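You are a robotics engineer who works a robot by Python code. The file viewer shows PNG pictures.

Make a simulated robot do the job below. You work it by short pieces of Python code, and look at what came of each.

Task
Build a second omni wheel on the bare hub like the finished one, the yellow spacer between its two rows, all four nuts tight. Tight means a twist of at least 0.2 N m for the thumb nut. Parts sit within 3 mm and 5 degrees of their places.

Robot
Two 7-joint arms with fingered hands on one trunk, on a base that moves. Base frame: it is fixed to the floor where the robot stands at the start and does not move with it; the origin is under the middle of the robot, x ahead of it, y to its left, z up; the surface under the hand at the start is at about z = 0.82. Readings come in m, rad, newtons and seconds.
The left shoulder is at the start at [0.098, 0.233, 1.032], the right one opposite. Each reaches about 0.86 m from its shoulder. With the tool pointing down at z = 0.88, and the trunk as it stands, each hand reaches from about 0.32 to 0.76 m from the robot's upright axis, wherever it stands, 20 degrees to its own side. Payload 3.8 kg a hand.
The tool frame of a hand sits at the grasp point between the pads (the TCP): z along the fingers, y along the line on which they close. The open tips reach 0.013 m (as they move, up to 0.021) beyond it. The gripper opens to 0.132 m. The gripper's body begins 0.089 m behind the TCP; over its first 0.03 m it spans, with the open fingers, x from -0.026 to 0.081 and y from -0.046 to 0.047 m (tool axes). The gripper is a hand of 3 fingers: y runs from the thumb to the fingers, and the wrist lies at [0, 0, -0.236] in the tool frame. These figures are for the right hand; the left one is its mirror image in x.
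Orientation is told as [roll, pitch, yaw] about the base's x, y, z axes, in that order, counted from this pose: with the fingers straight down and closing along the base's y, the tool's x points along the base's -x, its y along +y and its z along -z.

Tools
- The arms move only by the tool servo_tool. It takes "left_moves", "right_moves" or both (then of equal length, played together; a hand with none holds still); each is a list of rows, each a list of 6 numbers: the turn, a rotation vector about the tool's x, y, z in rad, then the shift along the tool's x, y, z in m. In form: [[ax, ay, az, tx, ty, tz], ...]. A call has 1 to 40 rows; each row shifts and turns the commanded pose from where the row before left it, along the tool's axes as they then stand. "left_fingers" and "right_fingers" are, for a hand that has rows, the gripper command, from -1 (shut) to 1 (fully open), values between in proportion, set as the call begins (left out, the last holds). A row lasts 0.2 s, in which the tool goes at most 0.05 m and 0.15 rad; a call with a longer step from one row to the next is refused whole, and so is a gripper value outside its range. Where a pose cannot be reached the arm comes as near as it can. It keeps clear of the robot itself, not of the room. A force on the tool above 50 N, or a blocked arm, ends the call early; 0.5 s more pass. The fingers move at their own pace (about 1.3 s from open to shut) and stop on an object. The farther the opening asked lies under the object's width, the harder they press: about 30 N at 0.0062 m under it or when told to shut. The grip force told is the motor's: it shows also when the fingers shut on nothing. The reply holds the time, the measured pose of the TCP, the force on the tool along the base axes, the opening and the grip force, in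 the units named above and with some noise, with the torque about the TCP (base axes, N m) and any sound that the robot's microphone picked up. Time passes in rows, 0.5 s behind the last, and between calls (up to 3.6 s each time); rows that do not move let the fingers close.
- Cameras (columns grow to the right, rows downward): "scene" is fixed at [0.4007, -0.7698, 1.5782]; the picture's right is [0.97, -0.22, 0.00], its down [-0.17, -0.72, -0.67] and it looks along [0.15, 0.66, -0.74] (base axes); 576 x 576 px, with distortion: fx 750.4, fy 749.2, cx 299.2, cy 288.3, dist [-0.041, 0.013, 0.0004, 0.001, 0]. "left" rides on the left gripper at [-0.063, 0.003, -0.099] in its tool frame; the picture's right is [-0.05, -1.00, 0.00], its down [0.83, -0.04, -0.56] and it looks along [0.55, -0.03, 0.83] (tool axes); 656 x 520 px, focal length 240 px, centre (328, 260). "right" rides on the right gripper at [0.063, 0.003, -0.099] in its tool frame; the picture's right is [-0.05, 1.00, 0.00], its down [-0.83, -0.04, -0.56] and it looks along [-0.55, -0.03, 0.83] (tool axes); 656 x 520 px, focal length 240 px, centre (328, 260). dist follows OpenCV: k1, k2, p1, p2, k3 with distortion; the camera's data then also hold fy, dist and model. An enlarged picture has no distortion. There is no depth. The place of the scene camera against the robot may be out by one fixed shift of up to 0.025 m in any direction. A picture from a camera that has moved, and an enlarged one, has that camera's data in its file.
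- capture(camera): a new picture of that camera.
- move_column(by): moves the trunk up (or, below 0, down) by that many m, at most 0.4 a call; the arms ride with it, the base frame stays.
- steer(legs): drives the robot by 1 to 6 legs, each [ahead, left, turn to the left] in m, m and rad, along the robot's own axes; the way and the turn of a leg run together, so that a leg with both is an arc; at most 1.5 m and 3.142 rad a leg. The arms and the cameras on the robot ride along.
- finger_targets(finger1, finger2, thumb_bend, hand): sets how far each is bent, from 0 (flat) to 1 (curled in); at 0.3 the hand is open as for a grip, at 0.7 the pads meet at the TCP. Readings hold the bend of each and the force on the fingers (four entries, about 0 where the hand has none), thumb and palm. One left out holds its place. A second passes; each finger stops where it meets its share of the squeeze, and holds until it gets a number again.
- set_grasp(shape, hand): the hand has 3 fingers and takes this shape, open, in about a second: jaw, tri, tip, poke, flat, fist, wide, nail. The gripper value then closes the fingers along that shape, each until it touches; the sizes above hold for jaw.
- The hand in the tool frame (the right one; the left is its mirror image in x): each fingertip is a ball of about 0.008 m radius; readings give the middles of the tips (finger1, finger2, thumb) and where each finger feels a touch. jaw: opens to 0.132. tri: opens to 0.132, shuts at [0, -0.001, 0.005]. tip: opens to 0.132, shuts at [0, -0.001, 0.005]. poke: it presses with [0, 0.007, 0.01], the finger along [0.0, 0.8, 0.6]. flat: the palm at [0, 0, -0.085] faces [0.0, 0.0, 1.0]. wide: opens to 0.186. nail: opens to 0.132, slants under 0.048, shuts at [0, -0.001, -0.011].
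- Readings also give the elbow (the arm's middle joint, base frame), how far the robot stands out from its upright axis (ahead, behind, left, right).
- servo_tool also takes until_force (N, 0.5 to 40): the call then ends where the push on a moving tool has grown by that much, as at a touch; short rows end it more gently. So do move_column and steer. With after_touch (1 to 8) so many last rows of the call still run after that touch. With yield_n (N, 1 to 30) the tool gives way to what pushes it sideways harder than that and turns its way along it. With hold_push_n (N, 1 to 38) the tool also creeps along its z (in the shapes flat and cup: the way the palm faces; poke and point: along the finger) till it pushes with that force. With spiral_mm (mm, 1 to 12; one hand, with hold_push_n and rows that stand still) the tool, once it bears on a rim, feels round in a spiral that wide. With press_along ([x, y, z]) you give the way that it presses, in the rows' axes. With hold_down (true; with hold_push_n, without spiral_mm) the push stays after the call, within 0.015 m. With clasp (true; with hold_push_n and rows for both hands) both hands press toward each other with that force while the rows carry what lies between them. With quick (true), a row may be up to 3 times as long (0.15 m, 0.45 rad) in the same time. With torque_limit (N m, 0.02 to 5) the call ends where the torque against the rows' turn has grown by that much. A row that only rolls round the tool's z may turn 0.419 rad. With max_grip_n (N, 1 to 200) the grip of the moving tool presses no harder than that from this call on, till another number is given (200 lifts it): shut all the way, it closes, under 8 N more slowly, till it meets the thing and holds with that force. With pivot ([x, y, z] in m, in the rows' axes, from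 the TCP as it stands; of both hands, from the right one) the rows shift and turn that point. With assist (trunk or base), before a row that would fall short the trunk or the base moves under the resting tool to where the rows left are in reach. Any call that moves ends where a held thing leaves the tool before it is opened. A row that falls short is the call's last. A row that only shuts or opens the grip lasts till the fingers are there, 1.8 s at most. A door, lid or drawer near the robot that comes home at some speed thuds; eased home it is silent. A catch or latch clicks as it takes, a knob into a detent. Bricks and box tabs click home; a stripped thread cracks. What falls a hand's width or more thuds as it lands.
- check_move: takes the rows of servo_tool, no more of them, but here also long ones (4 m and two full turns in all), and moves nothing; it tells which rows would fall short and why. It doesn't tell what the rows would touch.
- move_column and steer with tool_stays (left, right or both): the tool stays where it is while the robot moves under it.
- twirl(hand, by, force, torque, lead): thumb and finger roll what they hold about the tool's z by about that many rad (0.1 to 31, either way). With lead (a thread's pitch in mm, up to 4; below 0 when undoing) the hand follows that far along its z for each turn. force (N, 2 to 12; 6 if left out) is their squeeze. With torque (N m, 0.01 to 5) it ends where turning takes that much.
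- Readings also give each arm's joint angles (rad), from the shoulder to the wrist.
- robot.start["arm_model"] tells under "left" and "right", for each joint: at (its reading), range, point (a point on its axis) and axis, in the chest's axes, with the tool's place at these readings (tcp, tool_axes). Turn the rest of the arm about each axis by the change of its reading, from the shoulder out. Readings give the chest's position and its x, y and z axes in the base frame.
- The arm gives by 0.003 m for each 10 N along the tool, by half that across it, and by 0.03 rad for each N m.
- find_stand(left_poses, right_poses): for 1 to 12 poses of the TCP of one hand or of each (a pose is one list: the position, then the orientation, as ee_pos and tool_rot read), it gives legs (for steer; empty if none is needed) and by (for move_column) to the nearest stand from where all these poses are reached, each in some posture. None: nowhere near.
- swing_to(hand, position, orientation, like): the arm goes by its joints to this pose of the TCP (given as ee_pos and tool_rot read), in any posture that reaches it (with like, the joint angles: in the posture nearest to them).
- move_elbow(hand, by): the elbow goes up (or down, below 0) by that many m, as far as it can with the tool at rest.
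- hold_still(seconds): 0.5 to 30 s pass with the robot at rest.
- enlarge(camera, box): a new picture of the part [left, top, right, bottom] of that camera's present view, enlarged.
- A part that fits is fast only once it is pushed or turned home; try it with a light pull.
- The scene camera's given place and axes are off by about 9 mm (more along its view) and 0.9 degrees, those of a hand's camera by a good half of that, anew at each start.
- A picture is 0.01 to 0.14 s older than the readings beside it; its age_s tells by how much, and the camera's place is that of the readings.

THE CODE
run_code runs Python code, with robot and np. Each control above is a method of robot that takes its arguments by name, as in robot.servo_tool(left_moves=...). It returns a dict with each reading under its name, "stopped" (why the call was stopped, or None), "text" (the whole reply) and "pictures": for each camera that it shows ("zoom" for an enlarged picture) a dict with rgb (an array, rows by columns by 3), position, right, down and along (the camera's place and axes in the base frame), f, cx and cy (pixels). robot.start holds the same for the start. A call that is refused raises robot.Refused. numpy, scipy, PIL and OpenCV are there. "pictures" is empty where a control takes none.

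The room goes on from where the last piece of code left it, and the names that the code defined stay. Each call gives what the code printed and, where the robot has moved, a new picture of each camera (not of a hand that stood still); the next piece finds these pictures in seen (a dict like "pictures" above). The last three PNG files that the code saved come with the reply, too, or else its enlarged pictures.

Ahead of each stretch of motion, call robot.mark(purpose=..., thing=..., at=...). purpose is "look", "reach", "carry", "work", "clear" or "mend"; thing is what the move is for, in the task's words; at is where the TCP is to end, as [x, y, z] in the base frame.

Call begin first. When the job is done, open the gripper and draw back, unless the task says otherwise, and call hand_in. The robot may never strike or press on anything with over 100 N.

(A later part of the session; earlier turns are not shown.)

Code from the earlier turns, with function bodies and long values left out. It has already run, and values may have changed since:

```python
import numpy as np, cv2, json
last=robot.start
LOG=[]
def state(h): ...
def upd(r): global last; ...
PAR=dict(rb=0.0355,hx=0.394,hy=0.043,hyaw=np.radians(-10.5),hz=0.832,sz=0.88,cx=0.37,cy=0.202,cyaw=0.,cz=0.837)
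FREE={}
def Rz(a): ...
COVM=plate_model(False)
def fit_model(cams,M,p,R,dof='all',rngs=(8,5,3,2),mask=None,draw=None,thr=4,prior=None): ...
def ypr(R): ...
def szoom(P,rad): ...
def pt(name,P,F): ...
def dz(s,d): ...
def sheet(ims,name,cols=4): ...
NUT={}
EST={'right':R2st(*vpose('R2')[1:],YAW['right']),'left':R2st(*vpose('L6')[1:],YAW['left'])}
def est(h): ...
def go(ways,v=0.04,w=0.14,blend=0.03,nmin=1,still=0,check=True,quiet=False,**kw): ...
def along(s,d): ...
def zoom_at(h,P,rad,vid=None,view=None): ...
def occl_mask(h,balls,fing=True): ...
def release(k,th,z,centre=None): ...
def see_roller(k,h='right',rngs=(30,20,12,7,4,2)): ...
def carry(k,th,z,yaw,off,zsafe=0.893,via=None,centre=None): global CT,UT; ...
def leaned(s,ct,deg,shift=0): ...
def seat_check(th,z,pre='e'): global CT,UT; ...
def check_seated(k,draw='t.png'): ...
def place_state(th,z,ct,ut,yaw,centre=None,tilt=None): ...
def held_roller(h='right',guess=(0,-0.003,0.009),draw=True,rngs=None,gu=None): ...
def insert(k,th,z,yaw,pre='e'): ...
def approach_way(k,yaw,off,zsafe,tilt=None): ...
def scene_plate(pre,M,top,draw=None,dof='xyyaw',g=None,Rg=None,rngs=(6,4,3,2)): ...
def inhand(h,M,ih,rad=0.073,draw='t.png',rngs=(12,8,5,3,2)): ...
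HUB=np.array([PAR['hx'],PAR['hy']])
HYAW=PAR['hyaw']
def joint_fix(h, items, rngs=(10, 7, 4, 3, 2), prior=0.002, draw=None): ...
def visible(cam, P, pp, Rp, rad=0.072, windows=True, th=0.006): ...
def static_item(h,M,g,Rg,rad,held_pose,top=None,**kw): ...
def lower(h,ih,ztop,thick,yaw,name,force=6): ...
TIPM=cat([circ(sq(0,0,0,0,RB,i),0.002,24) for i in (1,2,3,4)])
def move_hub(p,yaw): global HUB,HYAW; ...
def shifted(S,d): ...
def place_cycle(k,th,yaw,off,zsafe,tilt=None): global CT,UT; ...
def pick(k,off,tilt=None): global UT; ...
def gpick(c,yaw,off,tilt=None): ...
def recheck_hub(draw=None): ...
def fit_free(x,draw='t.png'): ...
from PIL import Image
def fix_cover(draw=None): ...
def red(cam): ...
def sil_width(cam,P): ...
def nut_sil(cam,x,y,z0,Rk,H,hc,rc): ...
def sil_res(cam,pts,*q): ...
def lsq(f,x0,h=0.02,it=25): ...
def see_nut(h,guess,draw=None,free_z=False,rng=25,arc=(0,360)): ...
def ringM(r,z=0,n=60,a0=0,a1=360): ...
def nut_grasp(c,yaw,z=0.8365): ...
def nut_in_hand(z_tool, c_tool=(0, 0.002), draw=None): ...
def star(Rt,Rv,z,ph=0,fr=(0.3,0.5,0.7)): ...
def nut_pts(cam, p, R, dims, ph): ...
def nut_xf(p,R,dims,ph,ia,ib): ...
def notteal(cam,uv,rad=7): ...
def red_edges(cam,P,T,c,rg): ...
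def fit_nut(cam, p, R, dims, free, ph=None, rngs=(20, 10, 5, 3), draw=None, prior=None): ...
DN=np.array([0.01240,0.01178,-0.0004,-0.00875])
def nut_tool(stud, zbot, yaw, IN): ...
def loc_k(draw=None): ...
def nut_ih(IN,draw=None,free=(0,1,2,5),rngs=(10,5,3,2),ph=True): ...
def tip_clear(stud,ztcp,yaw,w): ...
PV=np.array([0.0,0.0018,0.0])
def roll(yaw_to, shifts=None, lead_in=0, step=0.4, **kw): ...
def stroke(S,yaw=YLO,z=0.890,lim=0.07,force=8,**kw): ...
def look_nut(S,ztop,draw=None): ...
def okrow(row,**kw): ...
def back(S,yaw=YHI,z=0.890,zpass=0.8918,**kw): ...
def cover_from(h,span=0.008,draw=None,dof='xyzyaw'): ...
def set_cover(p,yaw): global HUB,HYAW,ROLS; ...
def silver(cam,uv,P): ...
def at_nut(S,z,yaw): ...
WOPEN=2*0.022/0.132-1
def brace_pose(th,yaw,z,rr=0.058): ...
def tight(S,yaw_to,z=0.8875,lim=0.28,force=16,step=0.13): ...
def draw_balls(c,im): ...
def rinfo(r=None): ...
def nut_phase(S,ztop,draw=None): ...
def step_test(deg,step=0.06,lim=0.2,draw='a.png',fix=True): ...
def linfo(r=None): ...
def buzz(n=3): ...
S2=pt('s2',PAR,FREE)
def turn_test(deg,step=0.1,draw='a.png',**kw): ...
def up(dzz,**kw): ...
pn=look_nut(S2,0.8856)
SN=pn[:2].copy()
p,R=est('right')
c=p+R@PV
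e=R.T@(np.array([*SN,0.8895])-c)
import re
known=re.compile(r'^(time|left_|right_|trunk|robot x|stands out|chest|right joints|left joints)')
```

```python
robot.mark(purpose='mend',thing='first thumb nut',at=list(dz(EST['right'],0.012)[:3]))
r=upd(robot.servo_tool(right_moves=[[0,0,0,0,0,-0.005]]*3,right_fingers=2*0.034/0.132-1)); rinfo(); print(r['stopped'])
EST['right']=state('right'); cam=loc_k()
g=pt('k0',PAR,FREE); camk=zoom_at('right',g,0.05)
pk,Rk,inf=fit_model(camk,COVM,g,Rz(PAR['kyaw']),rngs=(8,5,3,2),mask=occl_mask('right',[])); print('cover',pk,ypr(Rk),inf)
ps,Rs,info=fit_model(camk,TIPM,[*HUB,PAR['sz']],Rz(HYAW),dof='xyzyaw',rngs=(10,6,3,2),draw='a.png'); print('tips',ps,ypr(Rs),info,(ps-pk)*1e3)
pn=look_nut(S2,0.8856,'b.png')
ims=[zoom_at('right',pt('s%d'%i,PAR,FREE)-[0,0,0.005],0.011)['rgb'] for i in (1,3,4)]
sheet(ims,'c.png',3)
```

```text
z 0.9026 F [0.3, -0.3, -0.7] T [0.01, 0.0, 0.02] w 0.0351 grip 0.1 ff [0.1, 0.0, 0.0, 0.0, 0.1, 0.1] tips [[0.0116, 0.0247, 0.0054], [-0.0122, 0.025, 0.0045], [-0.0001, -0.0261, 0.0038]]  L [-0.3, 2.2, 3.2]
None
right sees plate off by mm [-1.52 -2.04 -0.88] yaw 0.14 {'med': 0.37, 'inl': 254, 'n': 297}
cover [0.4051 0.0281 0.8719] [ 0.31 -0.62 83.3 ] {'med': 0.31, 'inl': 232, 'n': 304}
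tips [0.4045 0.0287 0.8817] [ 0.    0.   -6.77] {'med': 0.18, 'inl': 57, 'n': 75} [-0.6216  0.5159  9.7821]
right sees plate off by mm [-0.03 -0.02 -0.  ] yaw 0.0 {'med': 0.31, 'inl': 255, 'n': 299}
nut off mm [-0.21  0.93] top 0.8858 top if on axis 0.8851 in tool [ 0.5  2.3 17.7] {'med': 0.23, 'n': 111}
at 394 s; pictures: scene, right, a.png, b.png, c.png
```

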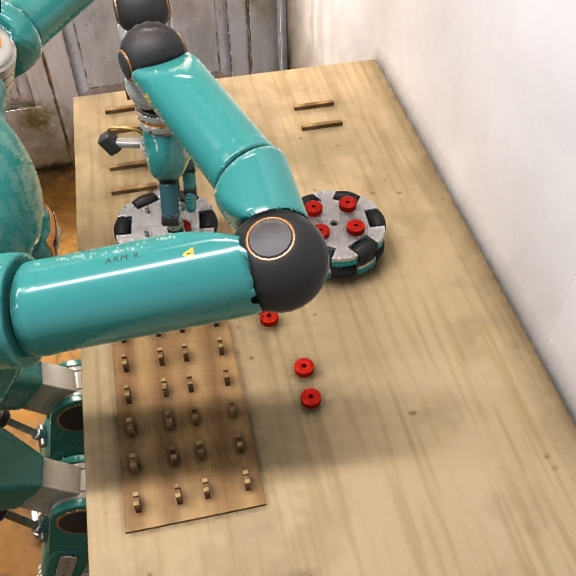

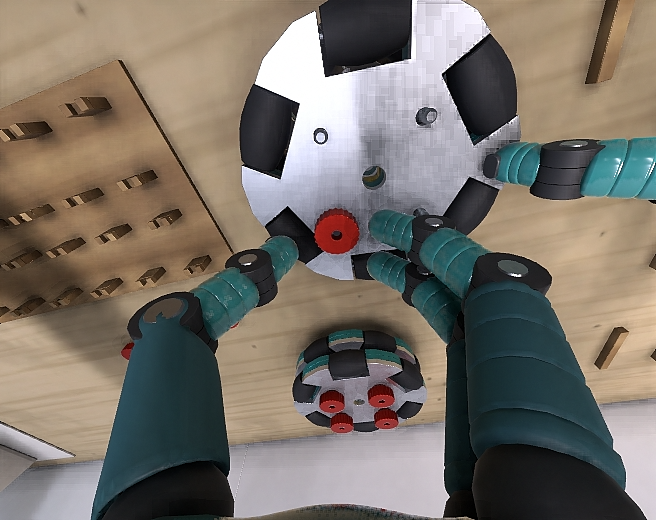

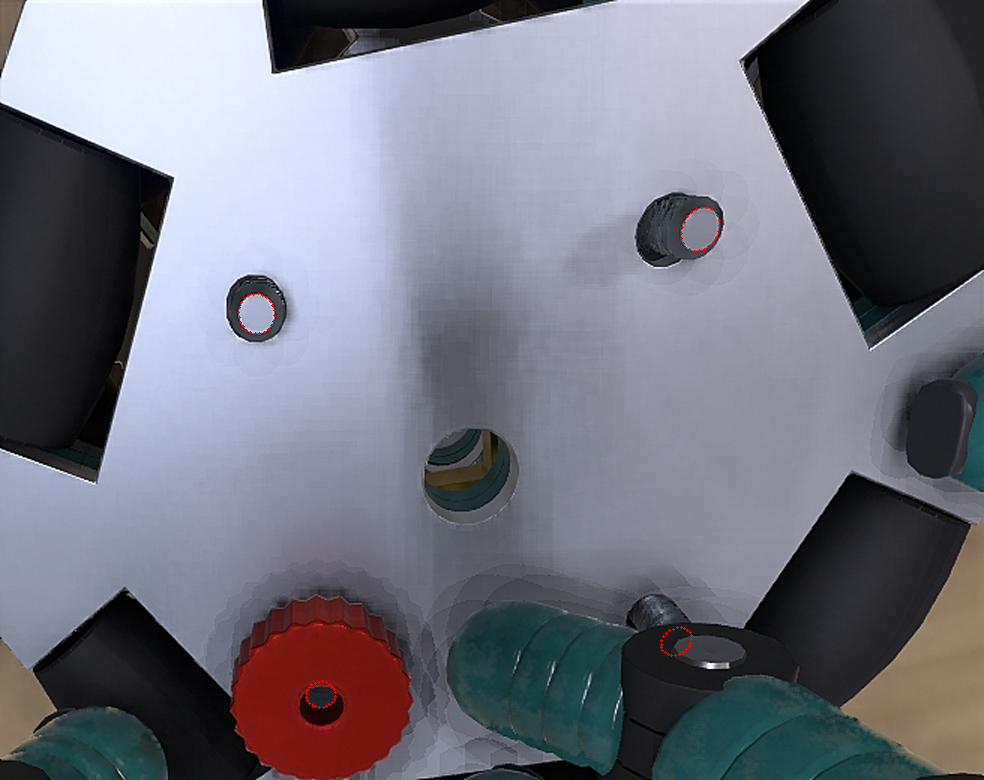

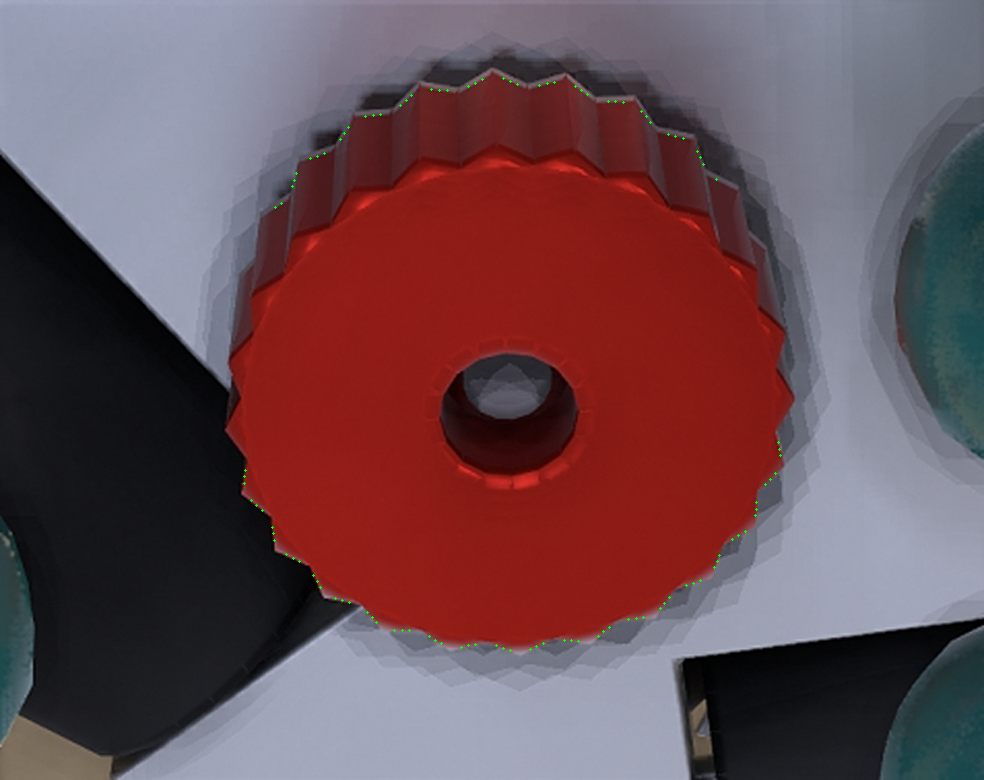

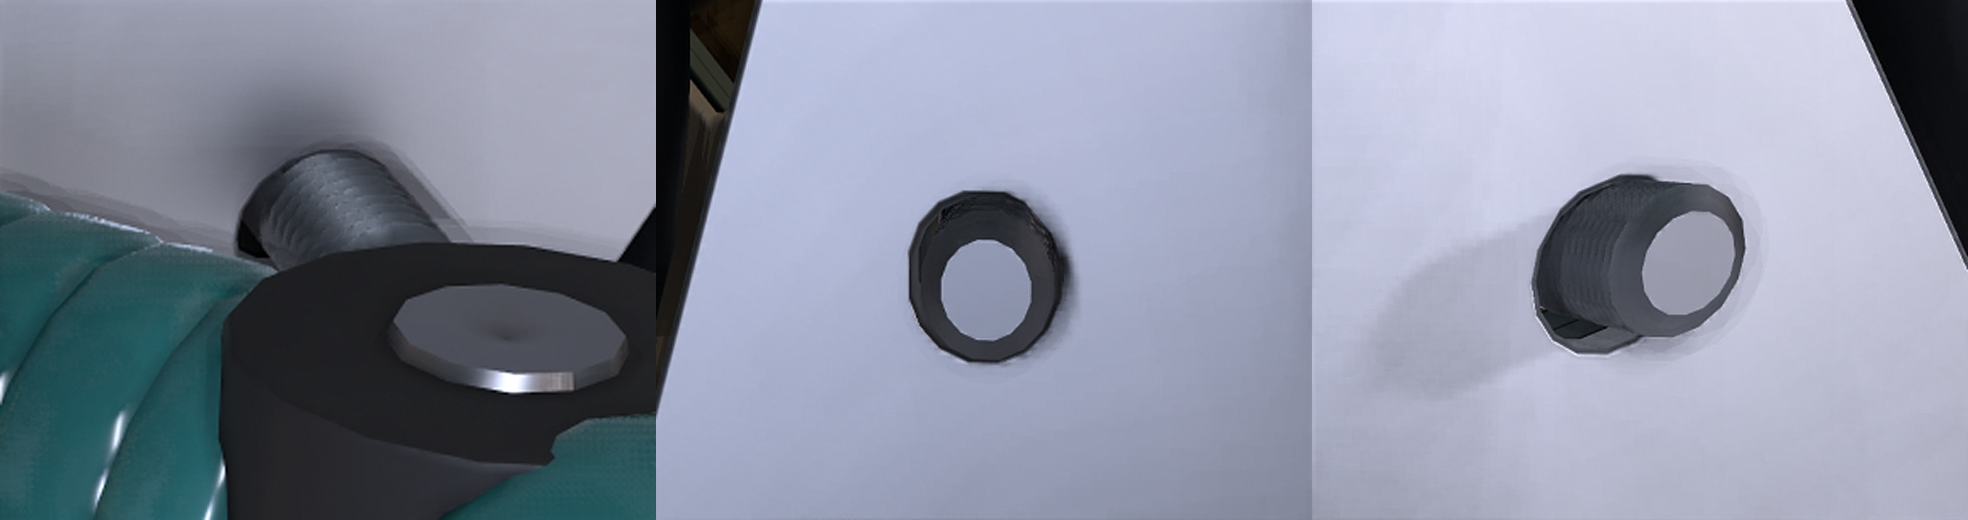

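```python
SN=pn[:2].copy()
p,R=est('right'); c=p+R@PV; e=np.array([*SN,0.897])-c
robot.mark(purpose='mend',thing='first thumb nut',at=list(at_nut(SN,0.893,350)[:3]))
r=roll(50,lambda u:e*u,right_fingers=WOPEN); pn=look_nut(S2,0.8856); print(EST['right'])
r=go({'right':[at_nut(SN,0.8878,50)]},v=0.005,w=0.1); rinfo()
r=upd(robot.servo_tool(right_moves=[[0.]*6]*3,right_fingers=2*0.006/0.132-1,max_grip_n=6)); rinfo(); EST['right']=state('right'); cam=loc_k()
for a_ in (8,142,150):
    turn_test(a_,step=0.25,draw='a.png')
for k in range(2):
    r=upd(robot.hold_still(seconds=0.5+0.011*k)); linfo(); print('   R',r['right_contact_force'],r['right_mean force'],r['right_wrist_torque'],r['right_finger forces'])
```

```text
yaw 49.9 dt 3.2 F [0.0, 0.2, 0.1] T [0.03, 0.03, -0.01] w 0.0218 ff [0.0, 0.0, 0.1, 0.0, 0.0, 0.0] L [0.2, 1.9, 3.7] | None | []
right sees plate off by mm [-0.35 -1.09 -0.97] yaw 0.1 {'med': 0.24, 'inl': 169, 'n': 211}
nut off mm [-0.23  0.76] top 0.8858 top if on axis 0.8865 in tool [ 0.4  1.6 11.8] {'med': 0.26, 'n': 112}
[0.4269 0.0013 0.8976 0.8693 0.008  0.005 ]
right pos [ 0.4257 -0.0003  0.8877] yaw/tx/ty [50.53 -0.23  0.06] F [0.9, -0.2, 0.0] T [-0.03, -0.01, 0.0] w 0.0221 grip 0.0 stop None
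z 0.8877 F [0.9, -0.2, 0.0] T [-0.03, -0.01, 0.0] w 0.0221 grip 0.0 ff [0.0, 0.0, 0.0, 0.1, 0.0, 0.0] tips [[0.0117, 0.0189, 0.0047], [-0.0122, 0.018, 0.0051], [0.0003, -0.0199, 0.004]]  L [0.3, 0.5, 1.2]
z 0.892 F [-1.4, -1.5, 15.5] T [0.01, 0.03, -0.02] w 0.0106 grip 6.3 ff [0.1, 0.0, 0.1, 0.1, 0.0, 0.0] tips [[0.0119, 0.0103, 0.0033], [-0.0121, 0.0088, 0.004], [-0.0006, -0.0101, 0.001]]  L [0.8, 1.5, 2.9]
right sees plate off by mm [-1.49 -2.14 -0.49] yaw 0.08 {'med': 0.34, 'inl': 145, 'n': 199}
phase deg 2.1 [0.4254 0.0019 0.8856] {'med': 0.3, 'n': 46}
yaw 58.2 dt 0.7 F [-1.2, -0.2, 17.9] T [0.05, -0.01, -0.24] w 0.01 ff [0.1, 0.0, 0.0, 0.0, 0.0, 0.1] L [0.3, 2.6, 3.9] | None | []
z 0.8928 F [-1.2, -0.2, 17.9] T [0.05, -0.01, -0.24] w 0.01 grip 6.8 ff [0.1, 0.0, 0.0, 0.0, 0.0, 0.1] tips [[0.012, 0.0108, 0.0039], [-0.0117, 0.0081, 0.0033], [-0.0006, -0.0101, 0.001]]  L [0.3, 2.6, 3.9]
400.2 L z 0.863 [0.3, 2.6, 3.9] None pad 0.0 None
right sees plate off by mm [-0.79 -0.77 -0.65] yaw 0.6 {'med': 0.41, 'inl': 158, 'n': 205}
phase deg 2.9 [0.4255 0.0019 0.8856] {'med': 0.3, 'n': 48}
hand turned 7.2 nut turned mod 15 0.8 lag mod 15 6.4
phase deg 2.9 [0.4255 0.0019 0.8856] {'med': 0.3, 'n': 48}
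yaw 200.4 dt 2.5 F [-5.7, -5.3, 22.3] T [-0.17, 0.1, -0.12] w 0.0101 ff [0.0, 0.0, 0.0, 0.0, 0.0, 0.0] L [1.6, 1.9, 3.1] | None | []
z 0.8921 F [-5.7, -5.3, 22.3] T [-0.17, 0.1, -0.12] w 0.0101 grip 5.9 ff [0.0, 0.0, 0.0, 0.0, 0.0, 0.0] tips [[0.0117, 0.0138, 0.0047], [-0.0121, 0.0075, 0.0028], [0.0, -0.0093, 0.0021]]  L [1.6, 1.9, 3.1]
402.7 L z 0.8633 [1.6, 1.9, 3.1] None pad 0.0 None
right sees plate off by mm [-1.67 -2.03 -0.66] yaw 1.47 {'med': 0.64, 'inl': 161, 'n': 239}
BAD FIT
phase deg 4.1 [0.4246 0.0005 0.8843] {'med': 0.31, 'n': 49}
hand turned 142.8 nut turned mod 15 1.1 lag mod 15 6.6
phase deg 4.1 [0.4246 0.0005 0.8844] {'med': 0.3, 'n': 47}
yaw 350.0 dt 2.6 F [3.5, 1.3, 9.4] T [0.04, -0.08, 0.02] w 0.0094 ff [1.9, 4.9, 0.0, 0.0, 0.3, 0.1] L [0.6, 0.7, 0.7] | None | []
z 0.891 F [3.5, 1.3, 9.4] T [0.04, -0.08, 0.02] w 0.0094 grip 6.2 ff [1.9, 4.9, 0.0, 0.0, 0.3, 0.1] tips [[0.0123, 0.011, 0.0044], [-0.012, 0.0079, 0.0025], [0.0, -0.0093, 0.0021]] right_touch: [[0.0093, 0.0103, 0.0088], [-0.0104, 0.0059, 0.0123], [0.0013, -0.0101, 0.0104]] L [0.6, 0.7, 0.7]
405.3 L z 0.8629 [0.6, 0.7, 0.7] None pad 0.1 None
right sees plate off by mm [-4.54 -3.   -0.62] yaw 2.84 {'med': 0.28, 'inl': 220, 'n': 260}
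phase deg 2.7 [0.4254 0.0022 0.8857] {'med': 0.26, 'n': 43}
hand turned 146.8 nut turned mod 15 13.6 lag mod 15 -1.8
405.8 L z 0.8629 [-0.7, 1.9, 3.3] [0.25, 1.7, 1.85] pad 0.1 None
   R [2.0, 2.3, 18.1] [2.76, 1.44, 13.33] [0.13, -0.1, -0.01] [0.0, 0.1, 0.1, 0.0, 0.0, 0.0]
406.3 L z 0.8629 [-0.4, 0.1, 0.5] [0.37, 1.3, 2.68] pad 0.1 None
   R [1.9, 2.3, 8.1] [0.78, 1.84, 13.35] [0.04, 0.03, -0.04] [0.6, 2.1, 0.0, 0.0, 0.4, 0.0]
at 406 s; pictures: scene, right, a.png
```

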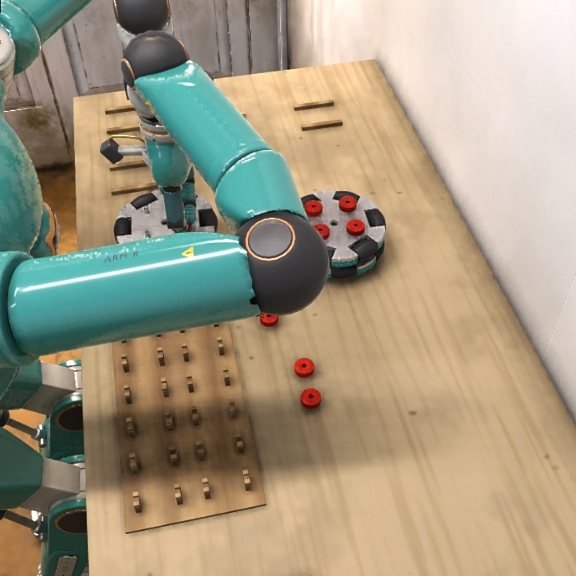

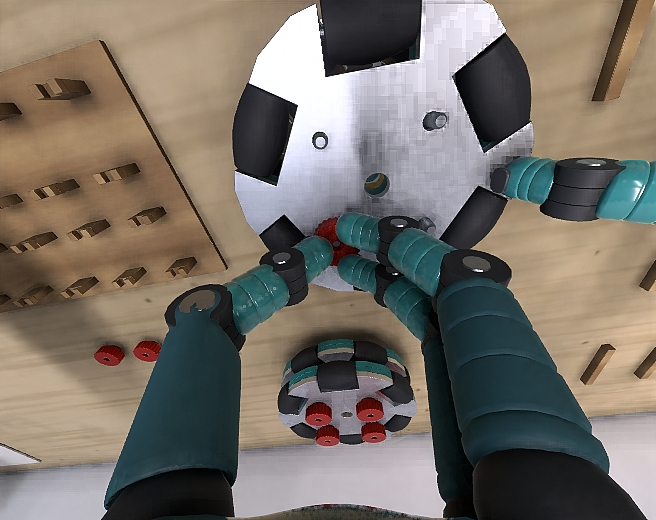

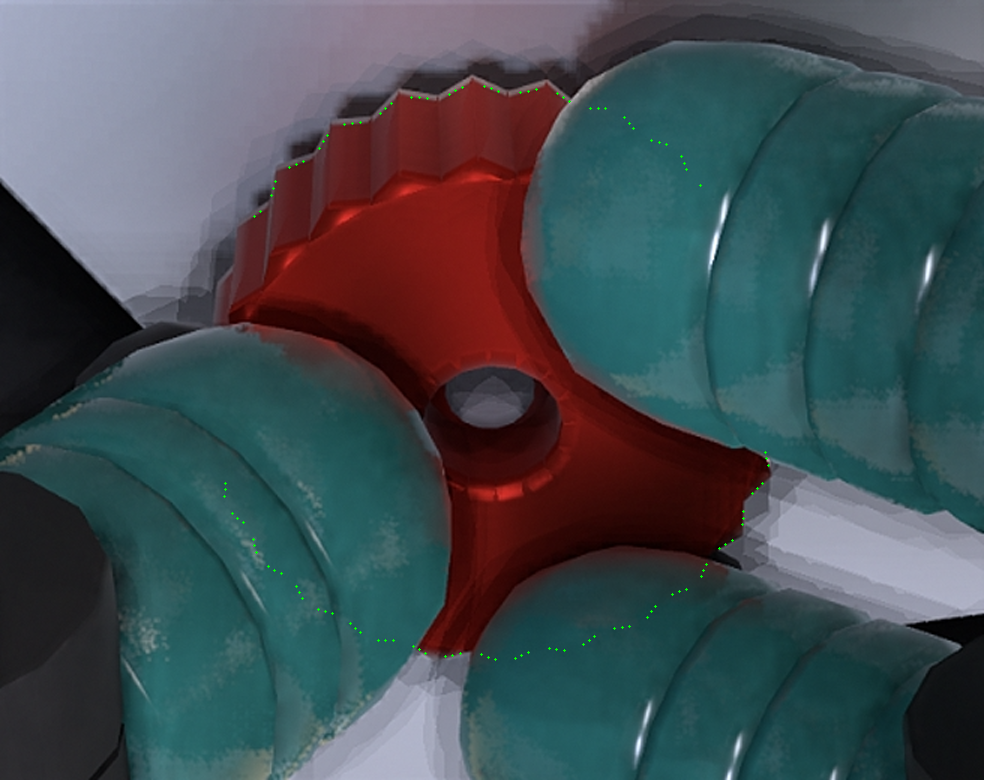

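```python
EST['right']=state('right'); EST['left']=state('left')
robot.mark(purpose='clear',thing='first thumb nut',at=list(dz(EST['right'],0.02)[:3]))
r=upd(robot.servo_tool(right_moves=[[0,0,0,0,0,-0.006]]*3,left_moves=[[0,0,0,0,0,-0.004]]*3,right_fingers=2*0.032/0.132-1)); rinfo(); print(r['stopped'])
EST['right']=state('right'); EST['left']=state('left')
pk,Rk,cam=cover_from('right',span=0.008); set_cover(pk,np.radians(ypr(Rk)[2])); S2=pt('s2',PAR,FREE)
def stack_state(draw=None):
    g=pt('k0',PAR,FREE); camk=zoom_at('right',g,0.05)
    pk,Rk,inf=fit_model(camk,COVM,g,Rz(PAR['kyaw']),rngs=(8,5,3,2),mask=occl_mask('right',[]))
    ps,Rs,info=fit_model(camk,TIPM,[*HUB,PAR['sz']],Rz(HYAW),dof='xyzyaw',rngs=(10,6,3,2),draw=draw); print('cover',pk,ypr(Rk),inf['med'],'tips',ypr(Rs)[2],info,'tips-cover',((ps-pk)*1e3).round(2)); return pk,Rk,ps,Rs
pn=look_nut(S2,0.8856); SN=pn[:2].copy(); stack_state(); nut_phase(SN,0.8857)
for k in range(3):
    r=upd(robot.hold_still(seconds=0.5+0.011*k)); stack_state(); nut_phase(SN,0.8857)
```

```text
z 0.9053 F [0.9, 0.0, -0.2] T [0.07, -0.03, -0.02] w 0.0322 grip 0.0 ff [0.0, 0.0, 0.0, 0.0, 0.0, 0.0] tips [[0.012, 0.024, 0.0049], [-0.0118, 0.0247, 0.005], [0.0003, -0.0245, 0.0042]]  L [0.6, 0.1, 0.3]
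None
right cover [0.4031 0.0272 0.8715] [ 0.    0.   85.79] {'med': 0.25, 'inl': 328, 'n': 377}
right sees plate off by mm [-0.02  0.01 -0.51] yaw 0.09 {'med': 0.27, 'inl': 267, 'n': 301}
nut off mm [-0.29  0.84] top 0.8862 top if on axis 0.8857 in tool [ 0.3  3.5 19.6] {'med': 0.24, 'n': 110}
cover [0.4032 0.0272 0.8719] [-0.31 -0.06 85.66] 0.35 tips -4.17 {'med': 0.65, 'inl': 45, 'n': 84} tips-cover [-0.67  0.43 10.76]
phase deg 4.5 [0.4247 0.0019 0.8862] {'med': 0.26, 'n': 110}
cover [0.4034 0.0273 0.8723] [-0.38 -0.05 85.63] 0.32 tips -4.34 {'med': 0.99, 'inl': 41, 'n': 90} tips-cover [-0.64  0.36 10.71]
phase deg 4.5 [0.4249 0.0019 0.8866] {'med': 0.25, 'n': 110}
cover [0.4034 0.0273 0.8724] [-0.27  0.03 85.63] 0.33 tips -4.27 {'med': 0.27, 'inl': 56, 'n': 87} tips-cover [-0.57  0.34  9.87]
phase deg 4.5 [0.4249 0.002  0.8867] {'med': 0.24, 'n': 110}
cover [0.4034 0.0273 0.8724] [-0.23  0.05 85.63] 0.34 tips -4.28 {'med': 0.93, 'inl': 41, 'n': 90} tips-cover [-0.64  0.37 10.5 ]
phase deg 4.5 [0.4249 0.002  0.8867] {'med': 0.25, 'n': 110}
at 409 s; pictures: scene, right, left, 988_zoom.png, 990_zoom.png, 991_zoom.png
```

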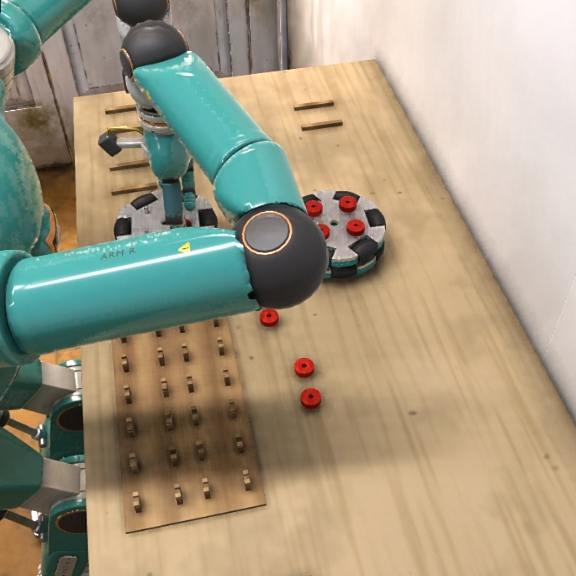

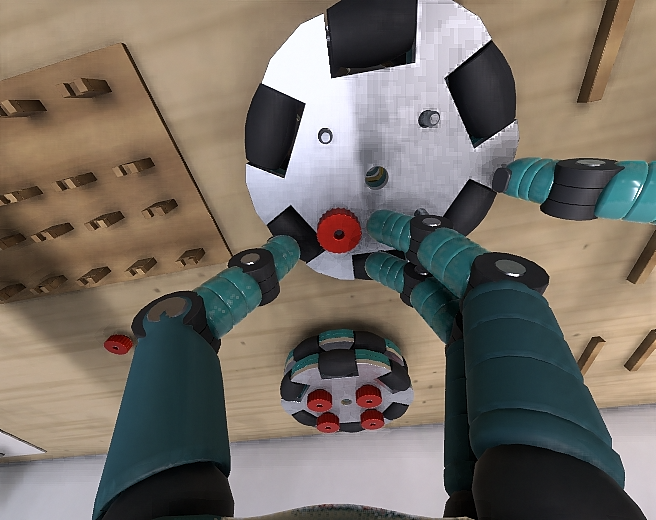

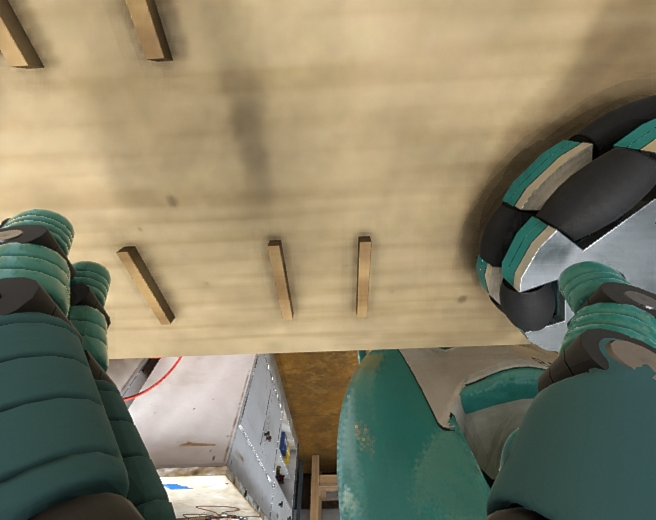

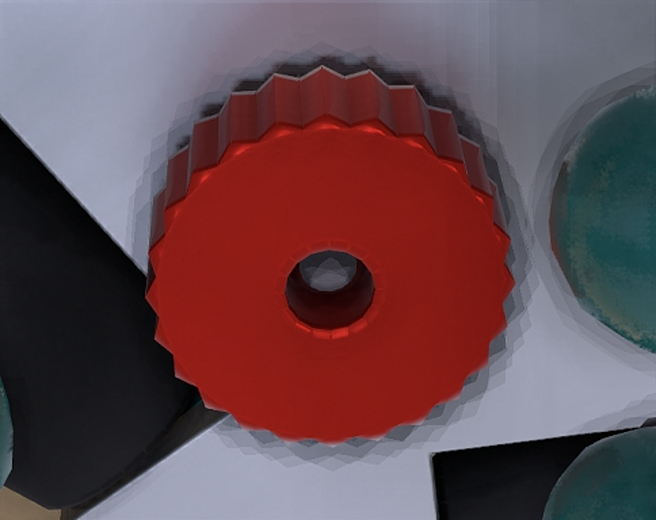

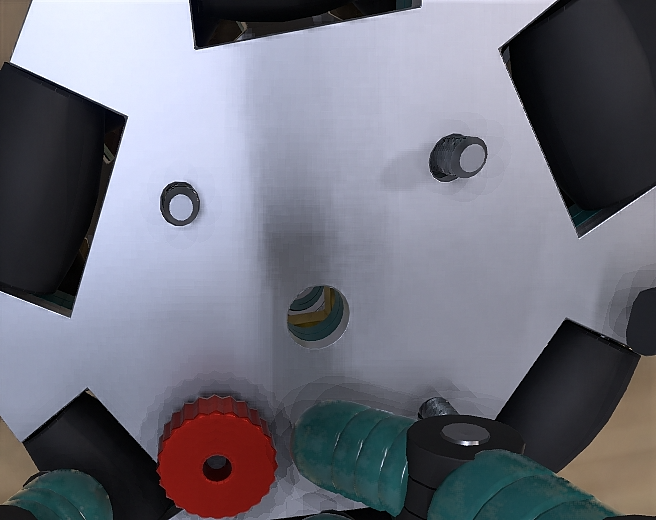

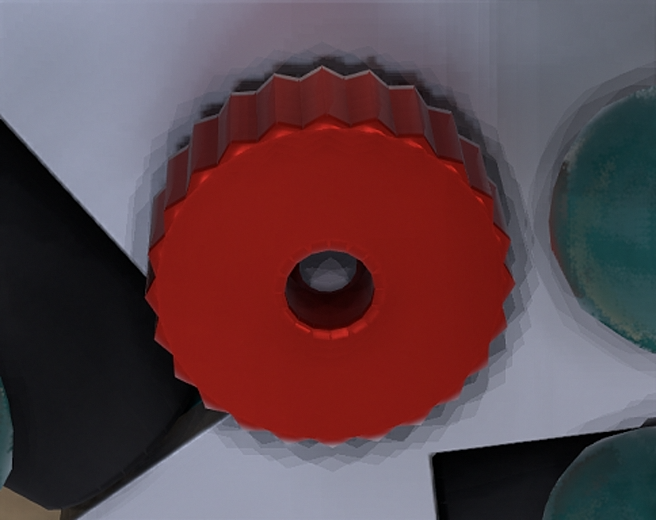

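```python
NH=0.0133
def scene_nut(k):
    g=np.array([*NUT[k][:2],0.82+NH]); cam=szoom(g,0.02)
    (pn,_,_,_),info=fit_nut(cam,g,np.eye(3),DN,[0,1,5],rngs=(14,6,3,2)); print(k,pn,info)
    if info['med']<0.5 and info['n']>80: NUT[k]=pn
for k in ('n1','n2','n3'): scene_nut(k)
def nut_hover(k,yaw,z=0.858): return at_nut(NUT[k],z,yaw)
hv=nut_hover('n1',350); s=EST['right'].copy()
a=dz(s,0.008); a[:2]+=0.1*(hv-s)[:2]; b=s+0.7*(hv-s); b[2]=0.905
TH=PAR['kyaw']-np.radians(60); bl=brace_pose(TH,-45,0.878,0.060); sl=EST['left'].copy(); ml=(sl+bl)/2; ml[2]=0.886; ml[:2]+=0.012*np.array([0.6,0.8])
robot.mark(purpose='reach',thing='second thumb nut',at=list(nut_hover('n1',350,0.8345)[:3]))
r=go({'right':[a,b,hv],'left':[dz(sl,0.006),ml,bl]},v=0.03,w=0.1,blend=0.02)
def see_loose(k,draw=None):
    g=NUT[k].copy(); cam=zoom_at('right',g,0.02)
    (pn,_,_,ph_),info=fit_nut(cam,g,np.eye(3),DN,[0,1,2,5],rngs=(30,12,5,3,2),draw=draw); print(k,'seen off mm',((pn-g)*1e3).round(2),info)
    assert info['med']<0.6 and info['n']>60
    EST['right'][:3]-=pn-g; return ph_
ph=see_loose('n1','a.png')
```

```text
n1 [ 0.5126 -0.1392  0.8333] {'med': 0.22, 'n': 114}
n2 [ 0.5377 -0.2274  0.8333] {'med': 0.2, 'n': 114}
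n3 [ 0.5347 -0.2728  0.8333] {'med': 0.15, 'n': 113}
Traceback (most recent call last):
  File "code162", line 12, in <module>
    r=go({'right':[a,b,hv],'left':[dz(sl,0.006),ml,bl]},v=0.03,w=0.1,blend=0.02)
  File "code33", line 11, in go
    if not c['text'].startswith('every row is in reach'): raise RuntimeError(c['text'])
                                                          ^^^^^^^^^^^^^^^^^^^^^^^^^^^^^
RuntimeError: right hand would fall short: row 9 (row 9: joint 6, 7 at its end (1 is at the shoulder); short by 0.016 m and 0.0 rad; another posture of the arm reaches the last pose; with assist the robot looks for a place from which the rows are in reach)
left fingertips at the last pose, as now bent (base frame): [[0.61, 0.189, 0.892], [0.591, 0.204, 0.89], [0.457, 0.053, 0.894]]
right fingertips at the last pose, as now bent (base frame): [[0.504, -0.115, 0.853], [0.528, -0.12, 0.853], [0.507, -0.166, 0.854]]
at 409 s; pictures: scene, 993_zoom.png, 994_zoom.png, 995_zoom.png
```

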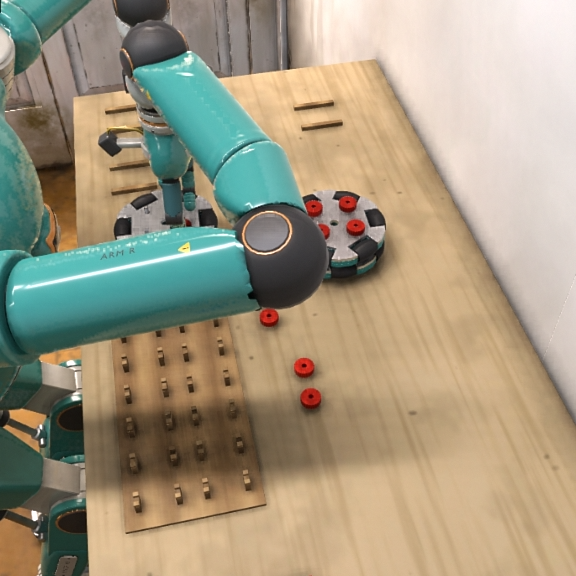

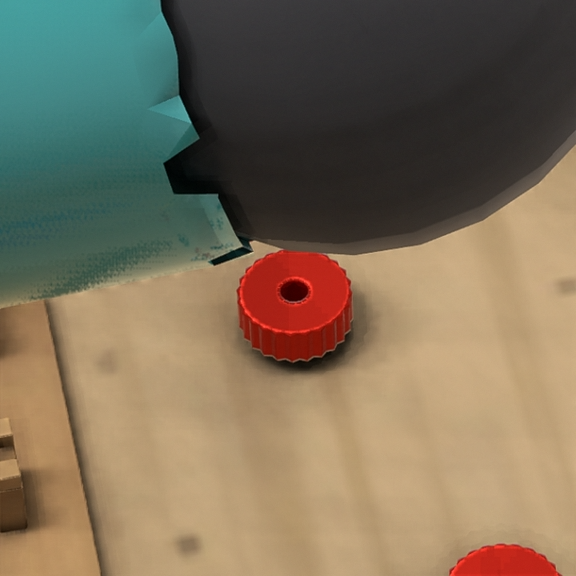

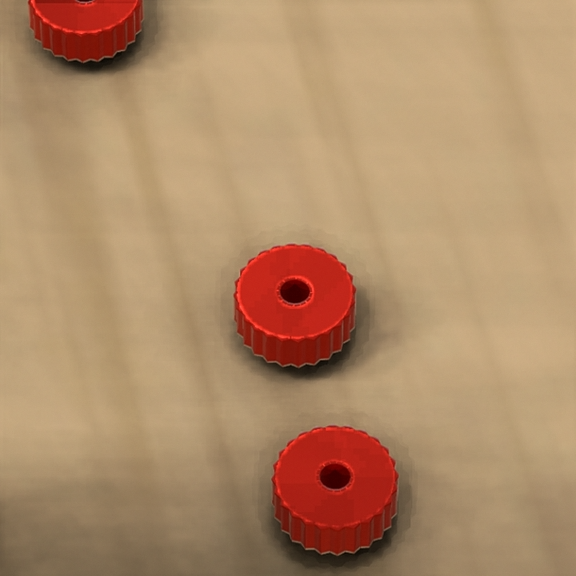

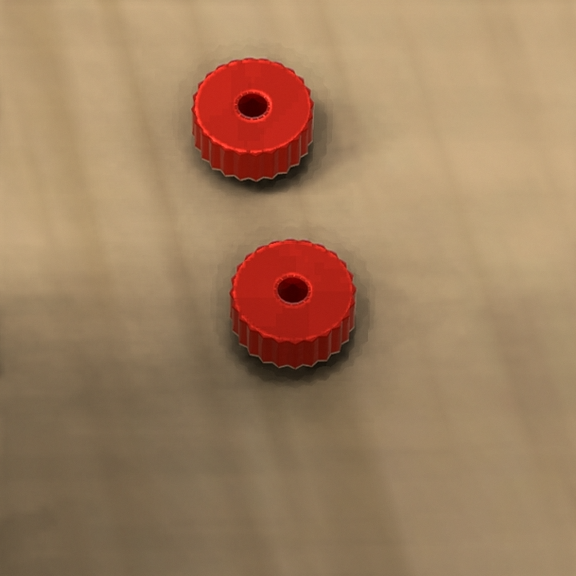

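```python
hv=nut_hover('n1',305); s=EST['right'].copy()
a=dz(s,0.008); a[:2]+=0.1*(hv-s)[:2]; a[3]=np.radians(340); b=s+0.7*(hv-s); b[2]=0.905; b[3]=np.radians(312)
r=go({'right':[a,b,hv],'left':[dz(sl,0.006),ml,bl]},v=0.03,w=0.1,blend=0.02)
def see_loose(k,draw=None):
    g=NUT[k].copy(); cam=zoom_at('right',g,0.02)
    (pn,_,_,ph_),info=fit_nut(cam,g,np.eye(3),DN,[0,1,2,5],rngs=(30,12,5,3,2),draw=draw); print(k,'seen off mm',((pn-g)*1e3).round(2),info)
    assert info['med']<0.6 and info['n']>60
    EST['right'][:3]-=pn-g; return ph_
ph=see_loose('n1','a.png')
def take(k,yaw):
    t=nut_hover(k,yaw,NUT[k][2]+0.0012)
    r=go({'right':[t]},v=0.008,w=0.1); 
    r=upd(robot.servo_tool(right_moves=[[0.]*6]*2,right_fingers=-1,max_grip_n=8)); rinfo()
    p,R=est('right'); g=NUT[k].copy(); cam=zoom_at('right',g,0.02)
    (pn,Rn,_,ph_),info=fit_nut(cam,g,np.eye(3),DN,[0,1,2,5],rngs=(30,12,5,3,2),draw='b.png'); print('in tool',R.T@(pn-p)*1e3,info)
    return R.T@(pn-p),R.T@Rn,ph_
IN=take('n1',305)
```

```text
right pos [ 0.5113 -0.1411  0.8575] yaw/tx/ty [305.28   0.06  -0.  ] F [0.4, 0.7, 0.2] T [-0.03, 0.01, -0.01] w 0.0322 grip 0.0 stop None
left pos [0.5289 0.1254 0.8795] yaw/tx/ty [-44.86   0.     0.  ] F [0.4, -0.2, -0.1] T [-0.04, -0.03, 0.0] w 0.1846 grip 0.0 stop None
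n1 seen off mm [ 0.67 -0.41  1.17] {'med': 0.25, 'n': 113}
right pos [ 0.5108 -0.1407  0.8348] yaw/tx/ty [304.77   0.23   0.  ] F [0.4, 0.6, 0.1] T [0.0, -0.01, 0.01] w 0.0322 grip 0.0 stop None
z 0.8352 F [1.3, 0.2, 0.4] T [0.01, 0.01, 0.0] w 0.0169 grip 7.9 ff [3.8, 3.8, 0.1, 0.1, 7.4, 0.1] tips [[0.0126, 0.0157, 0.0049], [-0.0126, 0.0158, 0.006], [-0.0001, -0.0167, 0.0045]] right_touch: [[0.0077, 0.0105, 0.0059], [-0.0069, 0.0113, 0.0056], [0.001, -0.0104, 0.0042]] L [-0.1, 0.6, 0.1]
in tool [0.139  2.0415 1.4622] {'med': 0.54, 'n': 77}
at 415 s; pictures: scene, right, left, a.png, b.png
```

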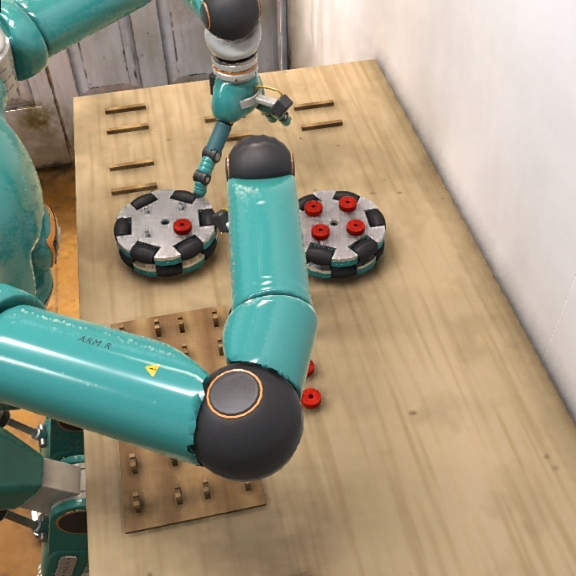

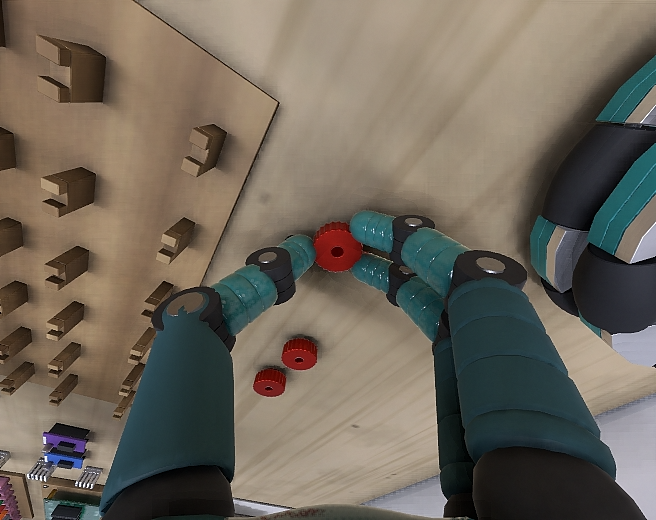

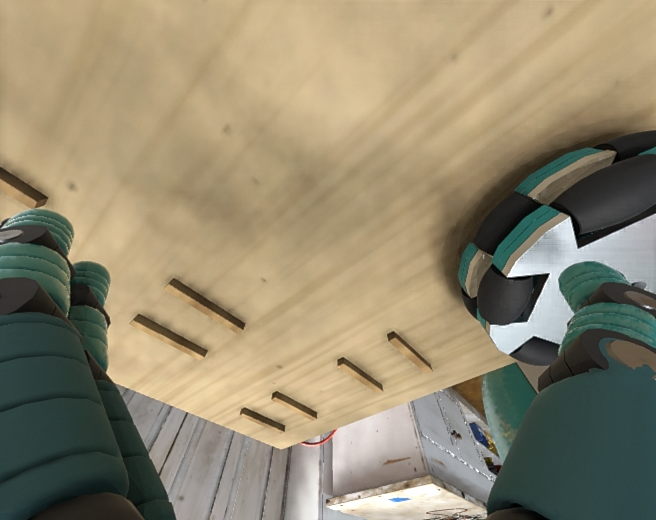

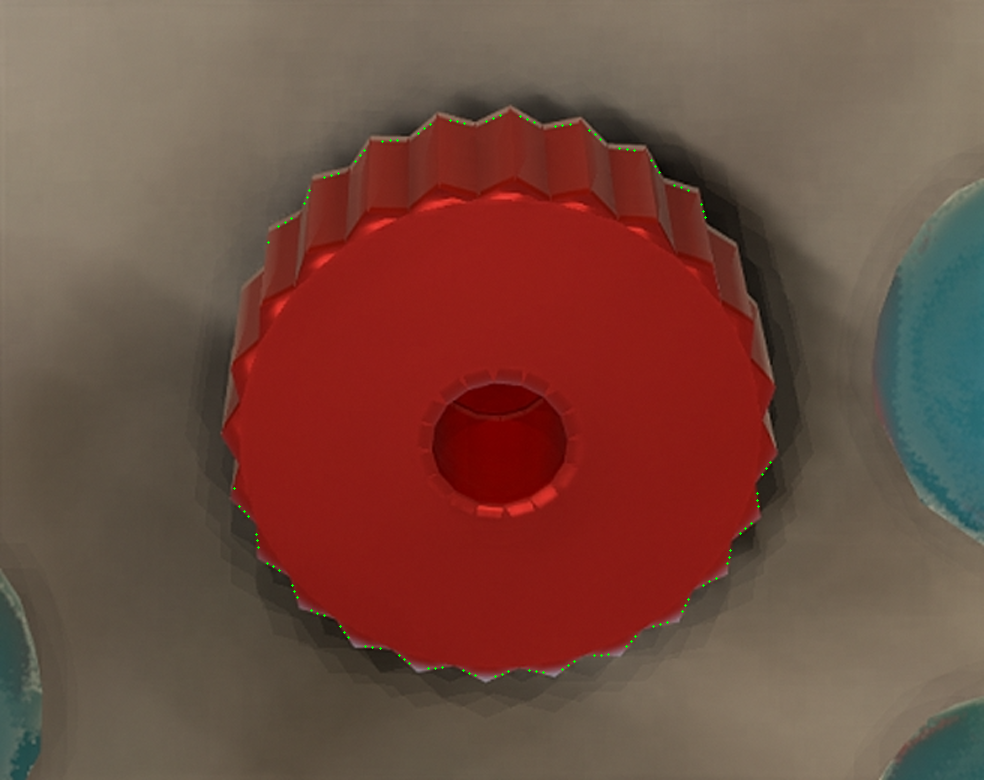

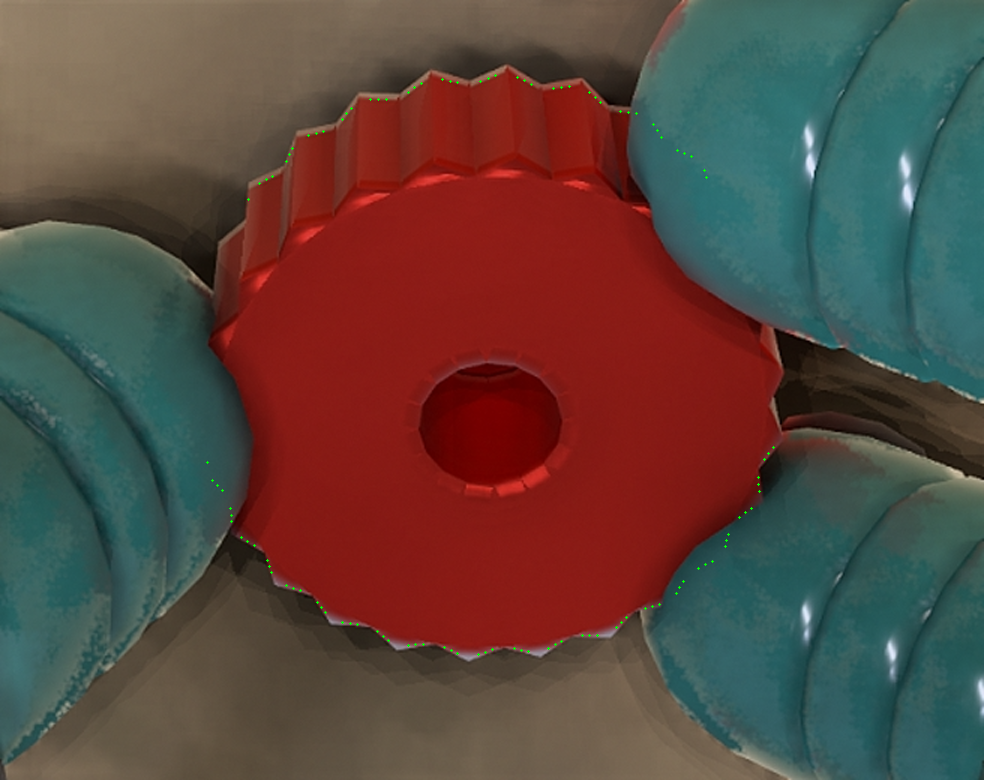

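```python
cS=szoom([*HUB,0.865],0.085); Image.fromarray(cv2.resize(cS['rgb'],None,fx=1.7,fy=1.7,interpolation=cv2.INTER_CUBIC)).save('a.png')
pk,Rk,info=fit_model(cS,COVM,pt('k0',PAR,FREE),Rz(PAR['kyaw']),dof='xyyaw',rngs=(10,6,3,2)); print('cover',pk,ypr(Rk),info)
set_cover(pk,np.radians(ypr(Rk)[2]))
c2=szoom([*HUB,0.878],0.04); ps,Rs,info=fit_model(c2,TIPM,[*HUB,PAR['sz']],Rz(HYAW),dof='xyyaw',rngs=(8,5,3,2),draw='b.png'); print('studs',ps,ypr(Rs),info,(ps-pk)*1e3)
g=pt('s2',PAR,FREE)+[0,0.0008,0.0045]; (pn,_,_,_),info=fit_nut(szoom(g,0.02),g,np.eye(3),DN,[0,1,5],rngs=(10,5,3,2)); print('nut',pn,info)
c3=szoom([HUB[0],HUB[1]-0.06,0.845],0.05); Image.fromarray(cv2.resize(c3['rgb'],None,fx=1.7,fy=1.7,interpolation=cv2.INTER_CUBIC)).save('c.png')
```

```text
cover [0.4029 0.027  0.872 ] [ 0.    0.   85.69] {'med': 0.24, 'inl': 444, 'n': 495}
studs [0.4025 0.0277 0.8811] [ 0.    0.   -4.28] {'med': 0.23, 'inl': 62, 'n': 80} [-0.4524  0.7132  9.1209]
nut [0.4246 0.0013 0.8856] {'med': 0.21, 'n': 114}
at 415 s; pictures: a.png, b.png, c.png
```

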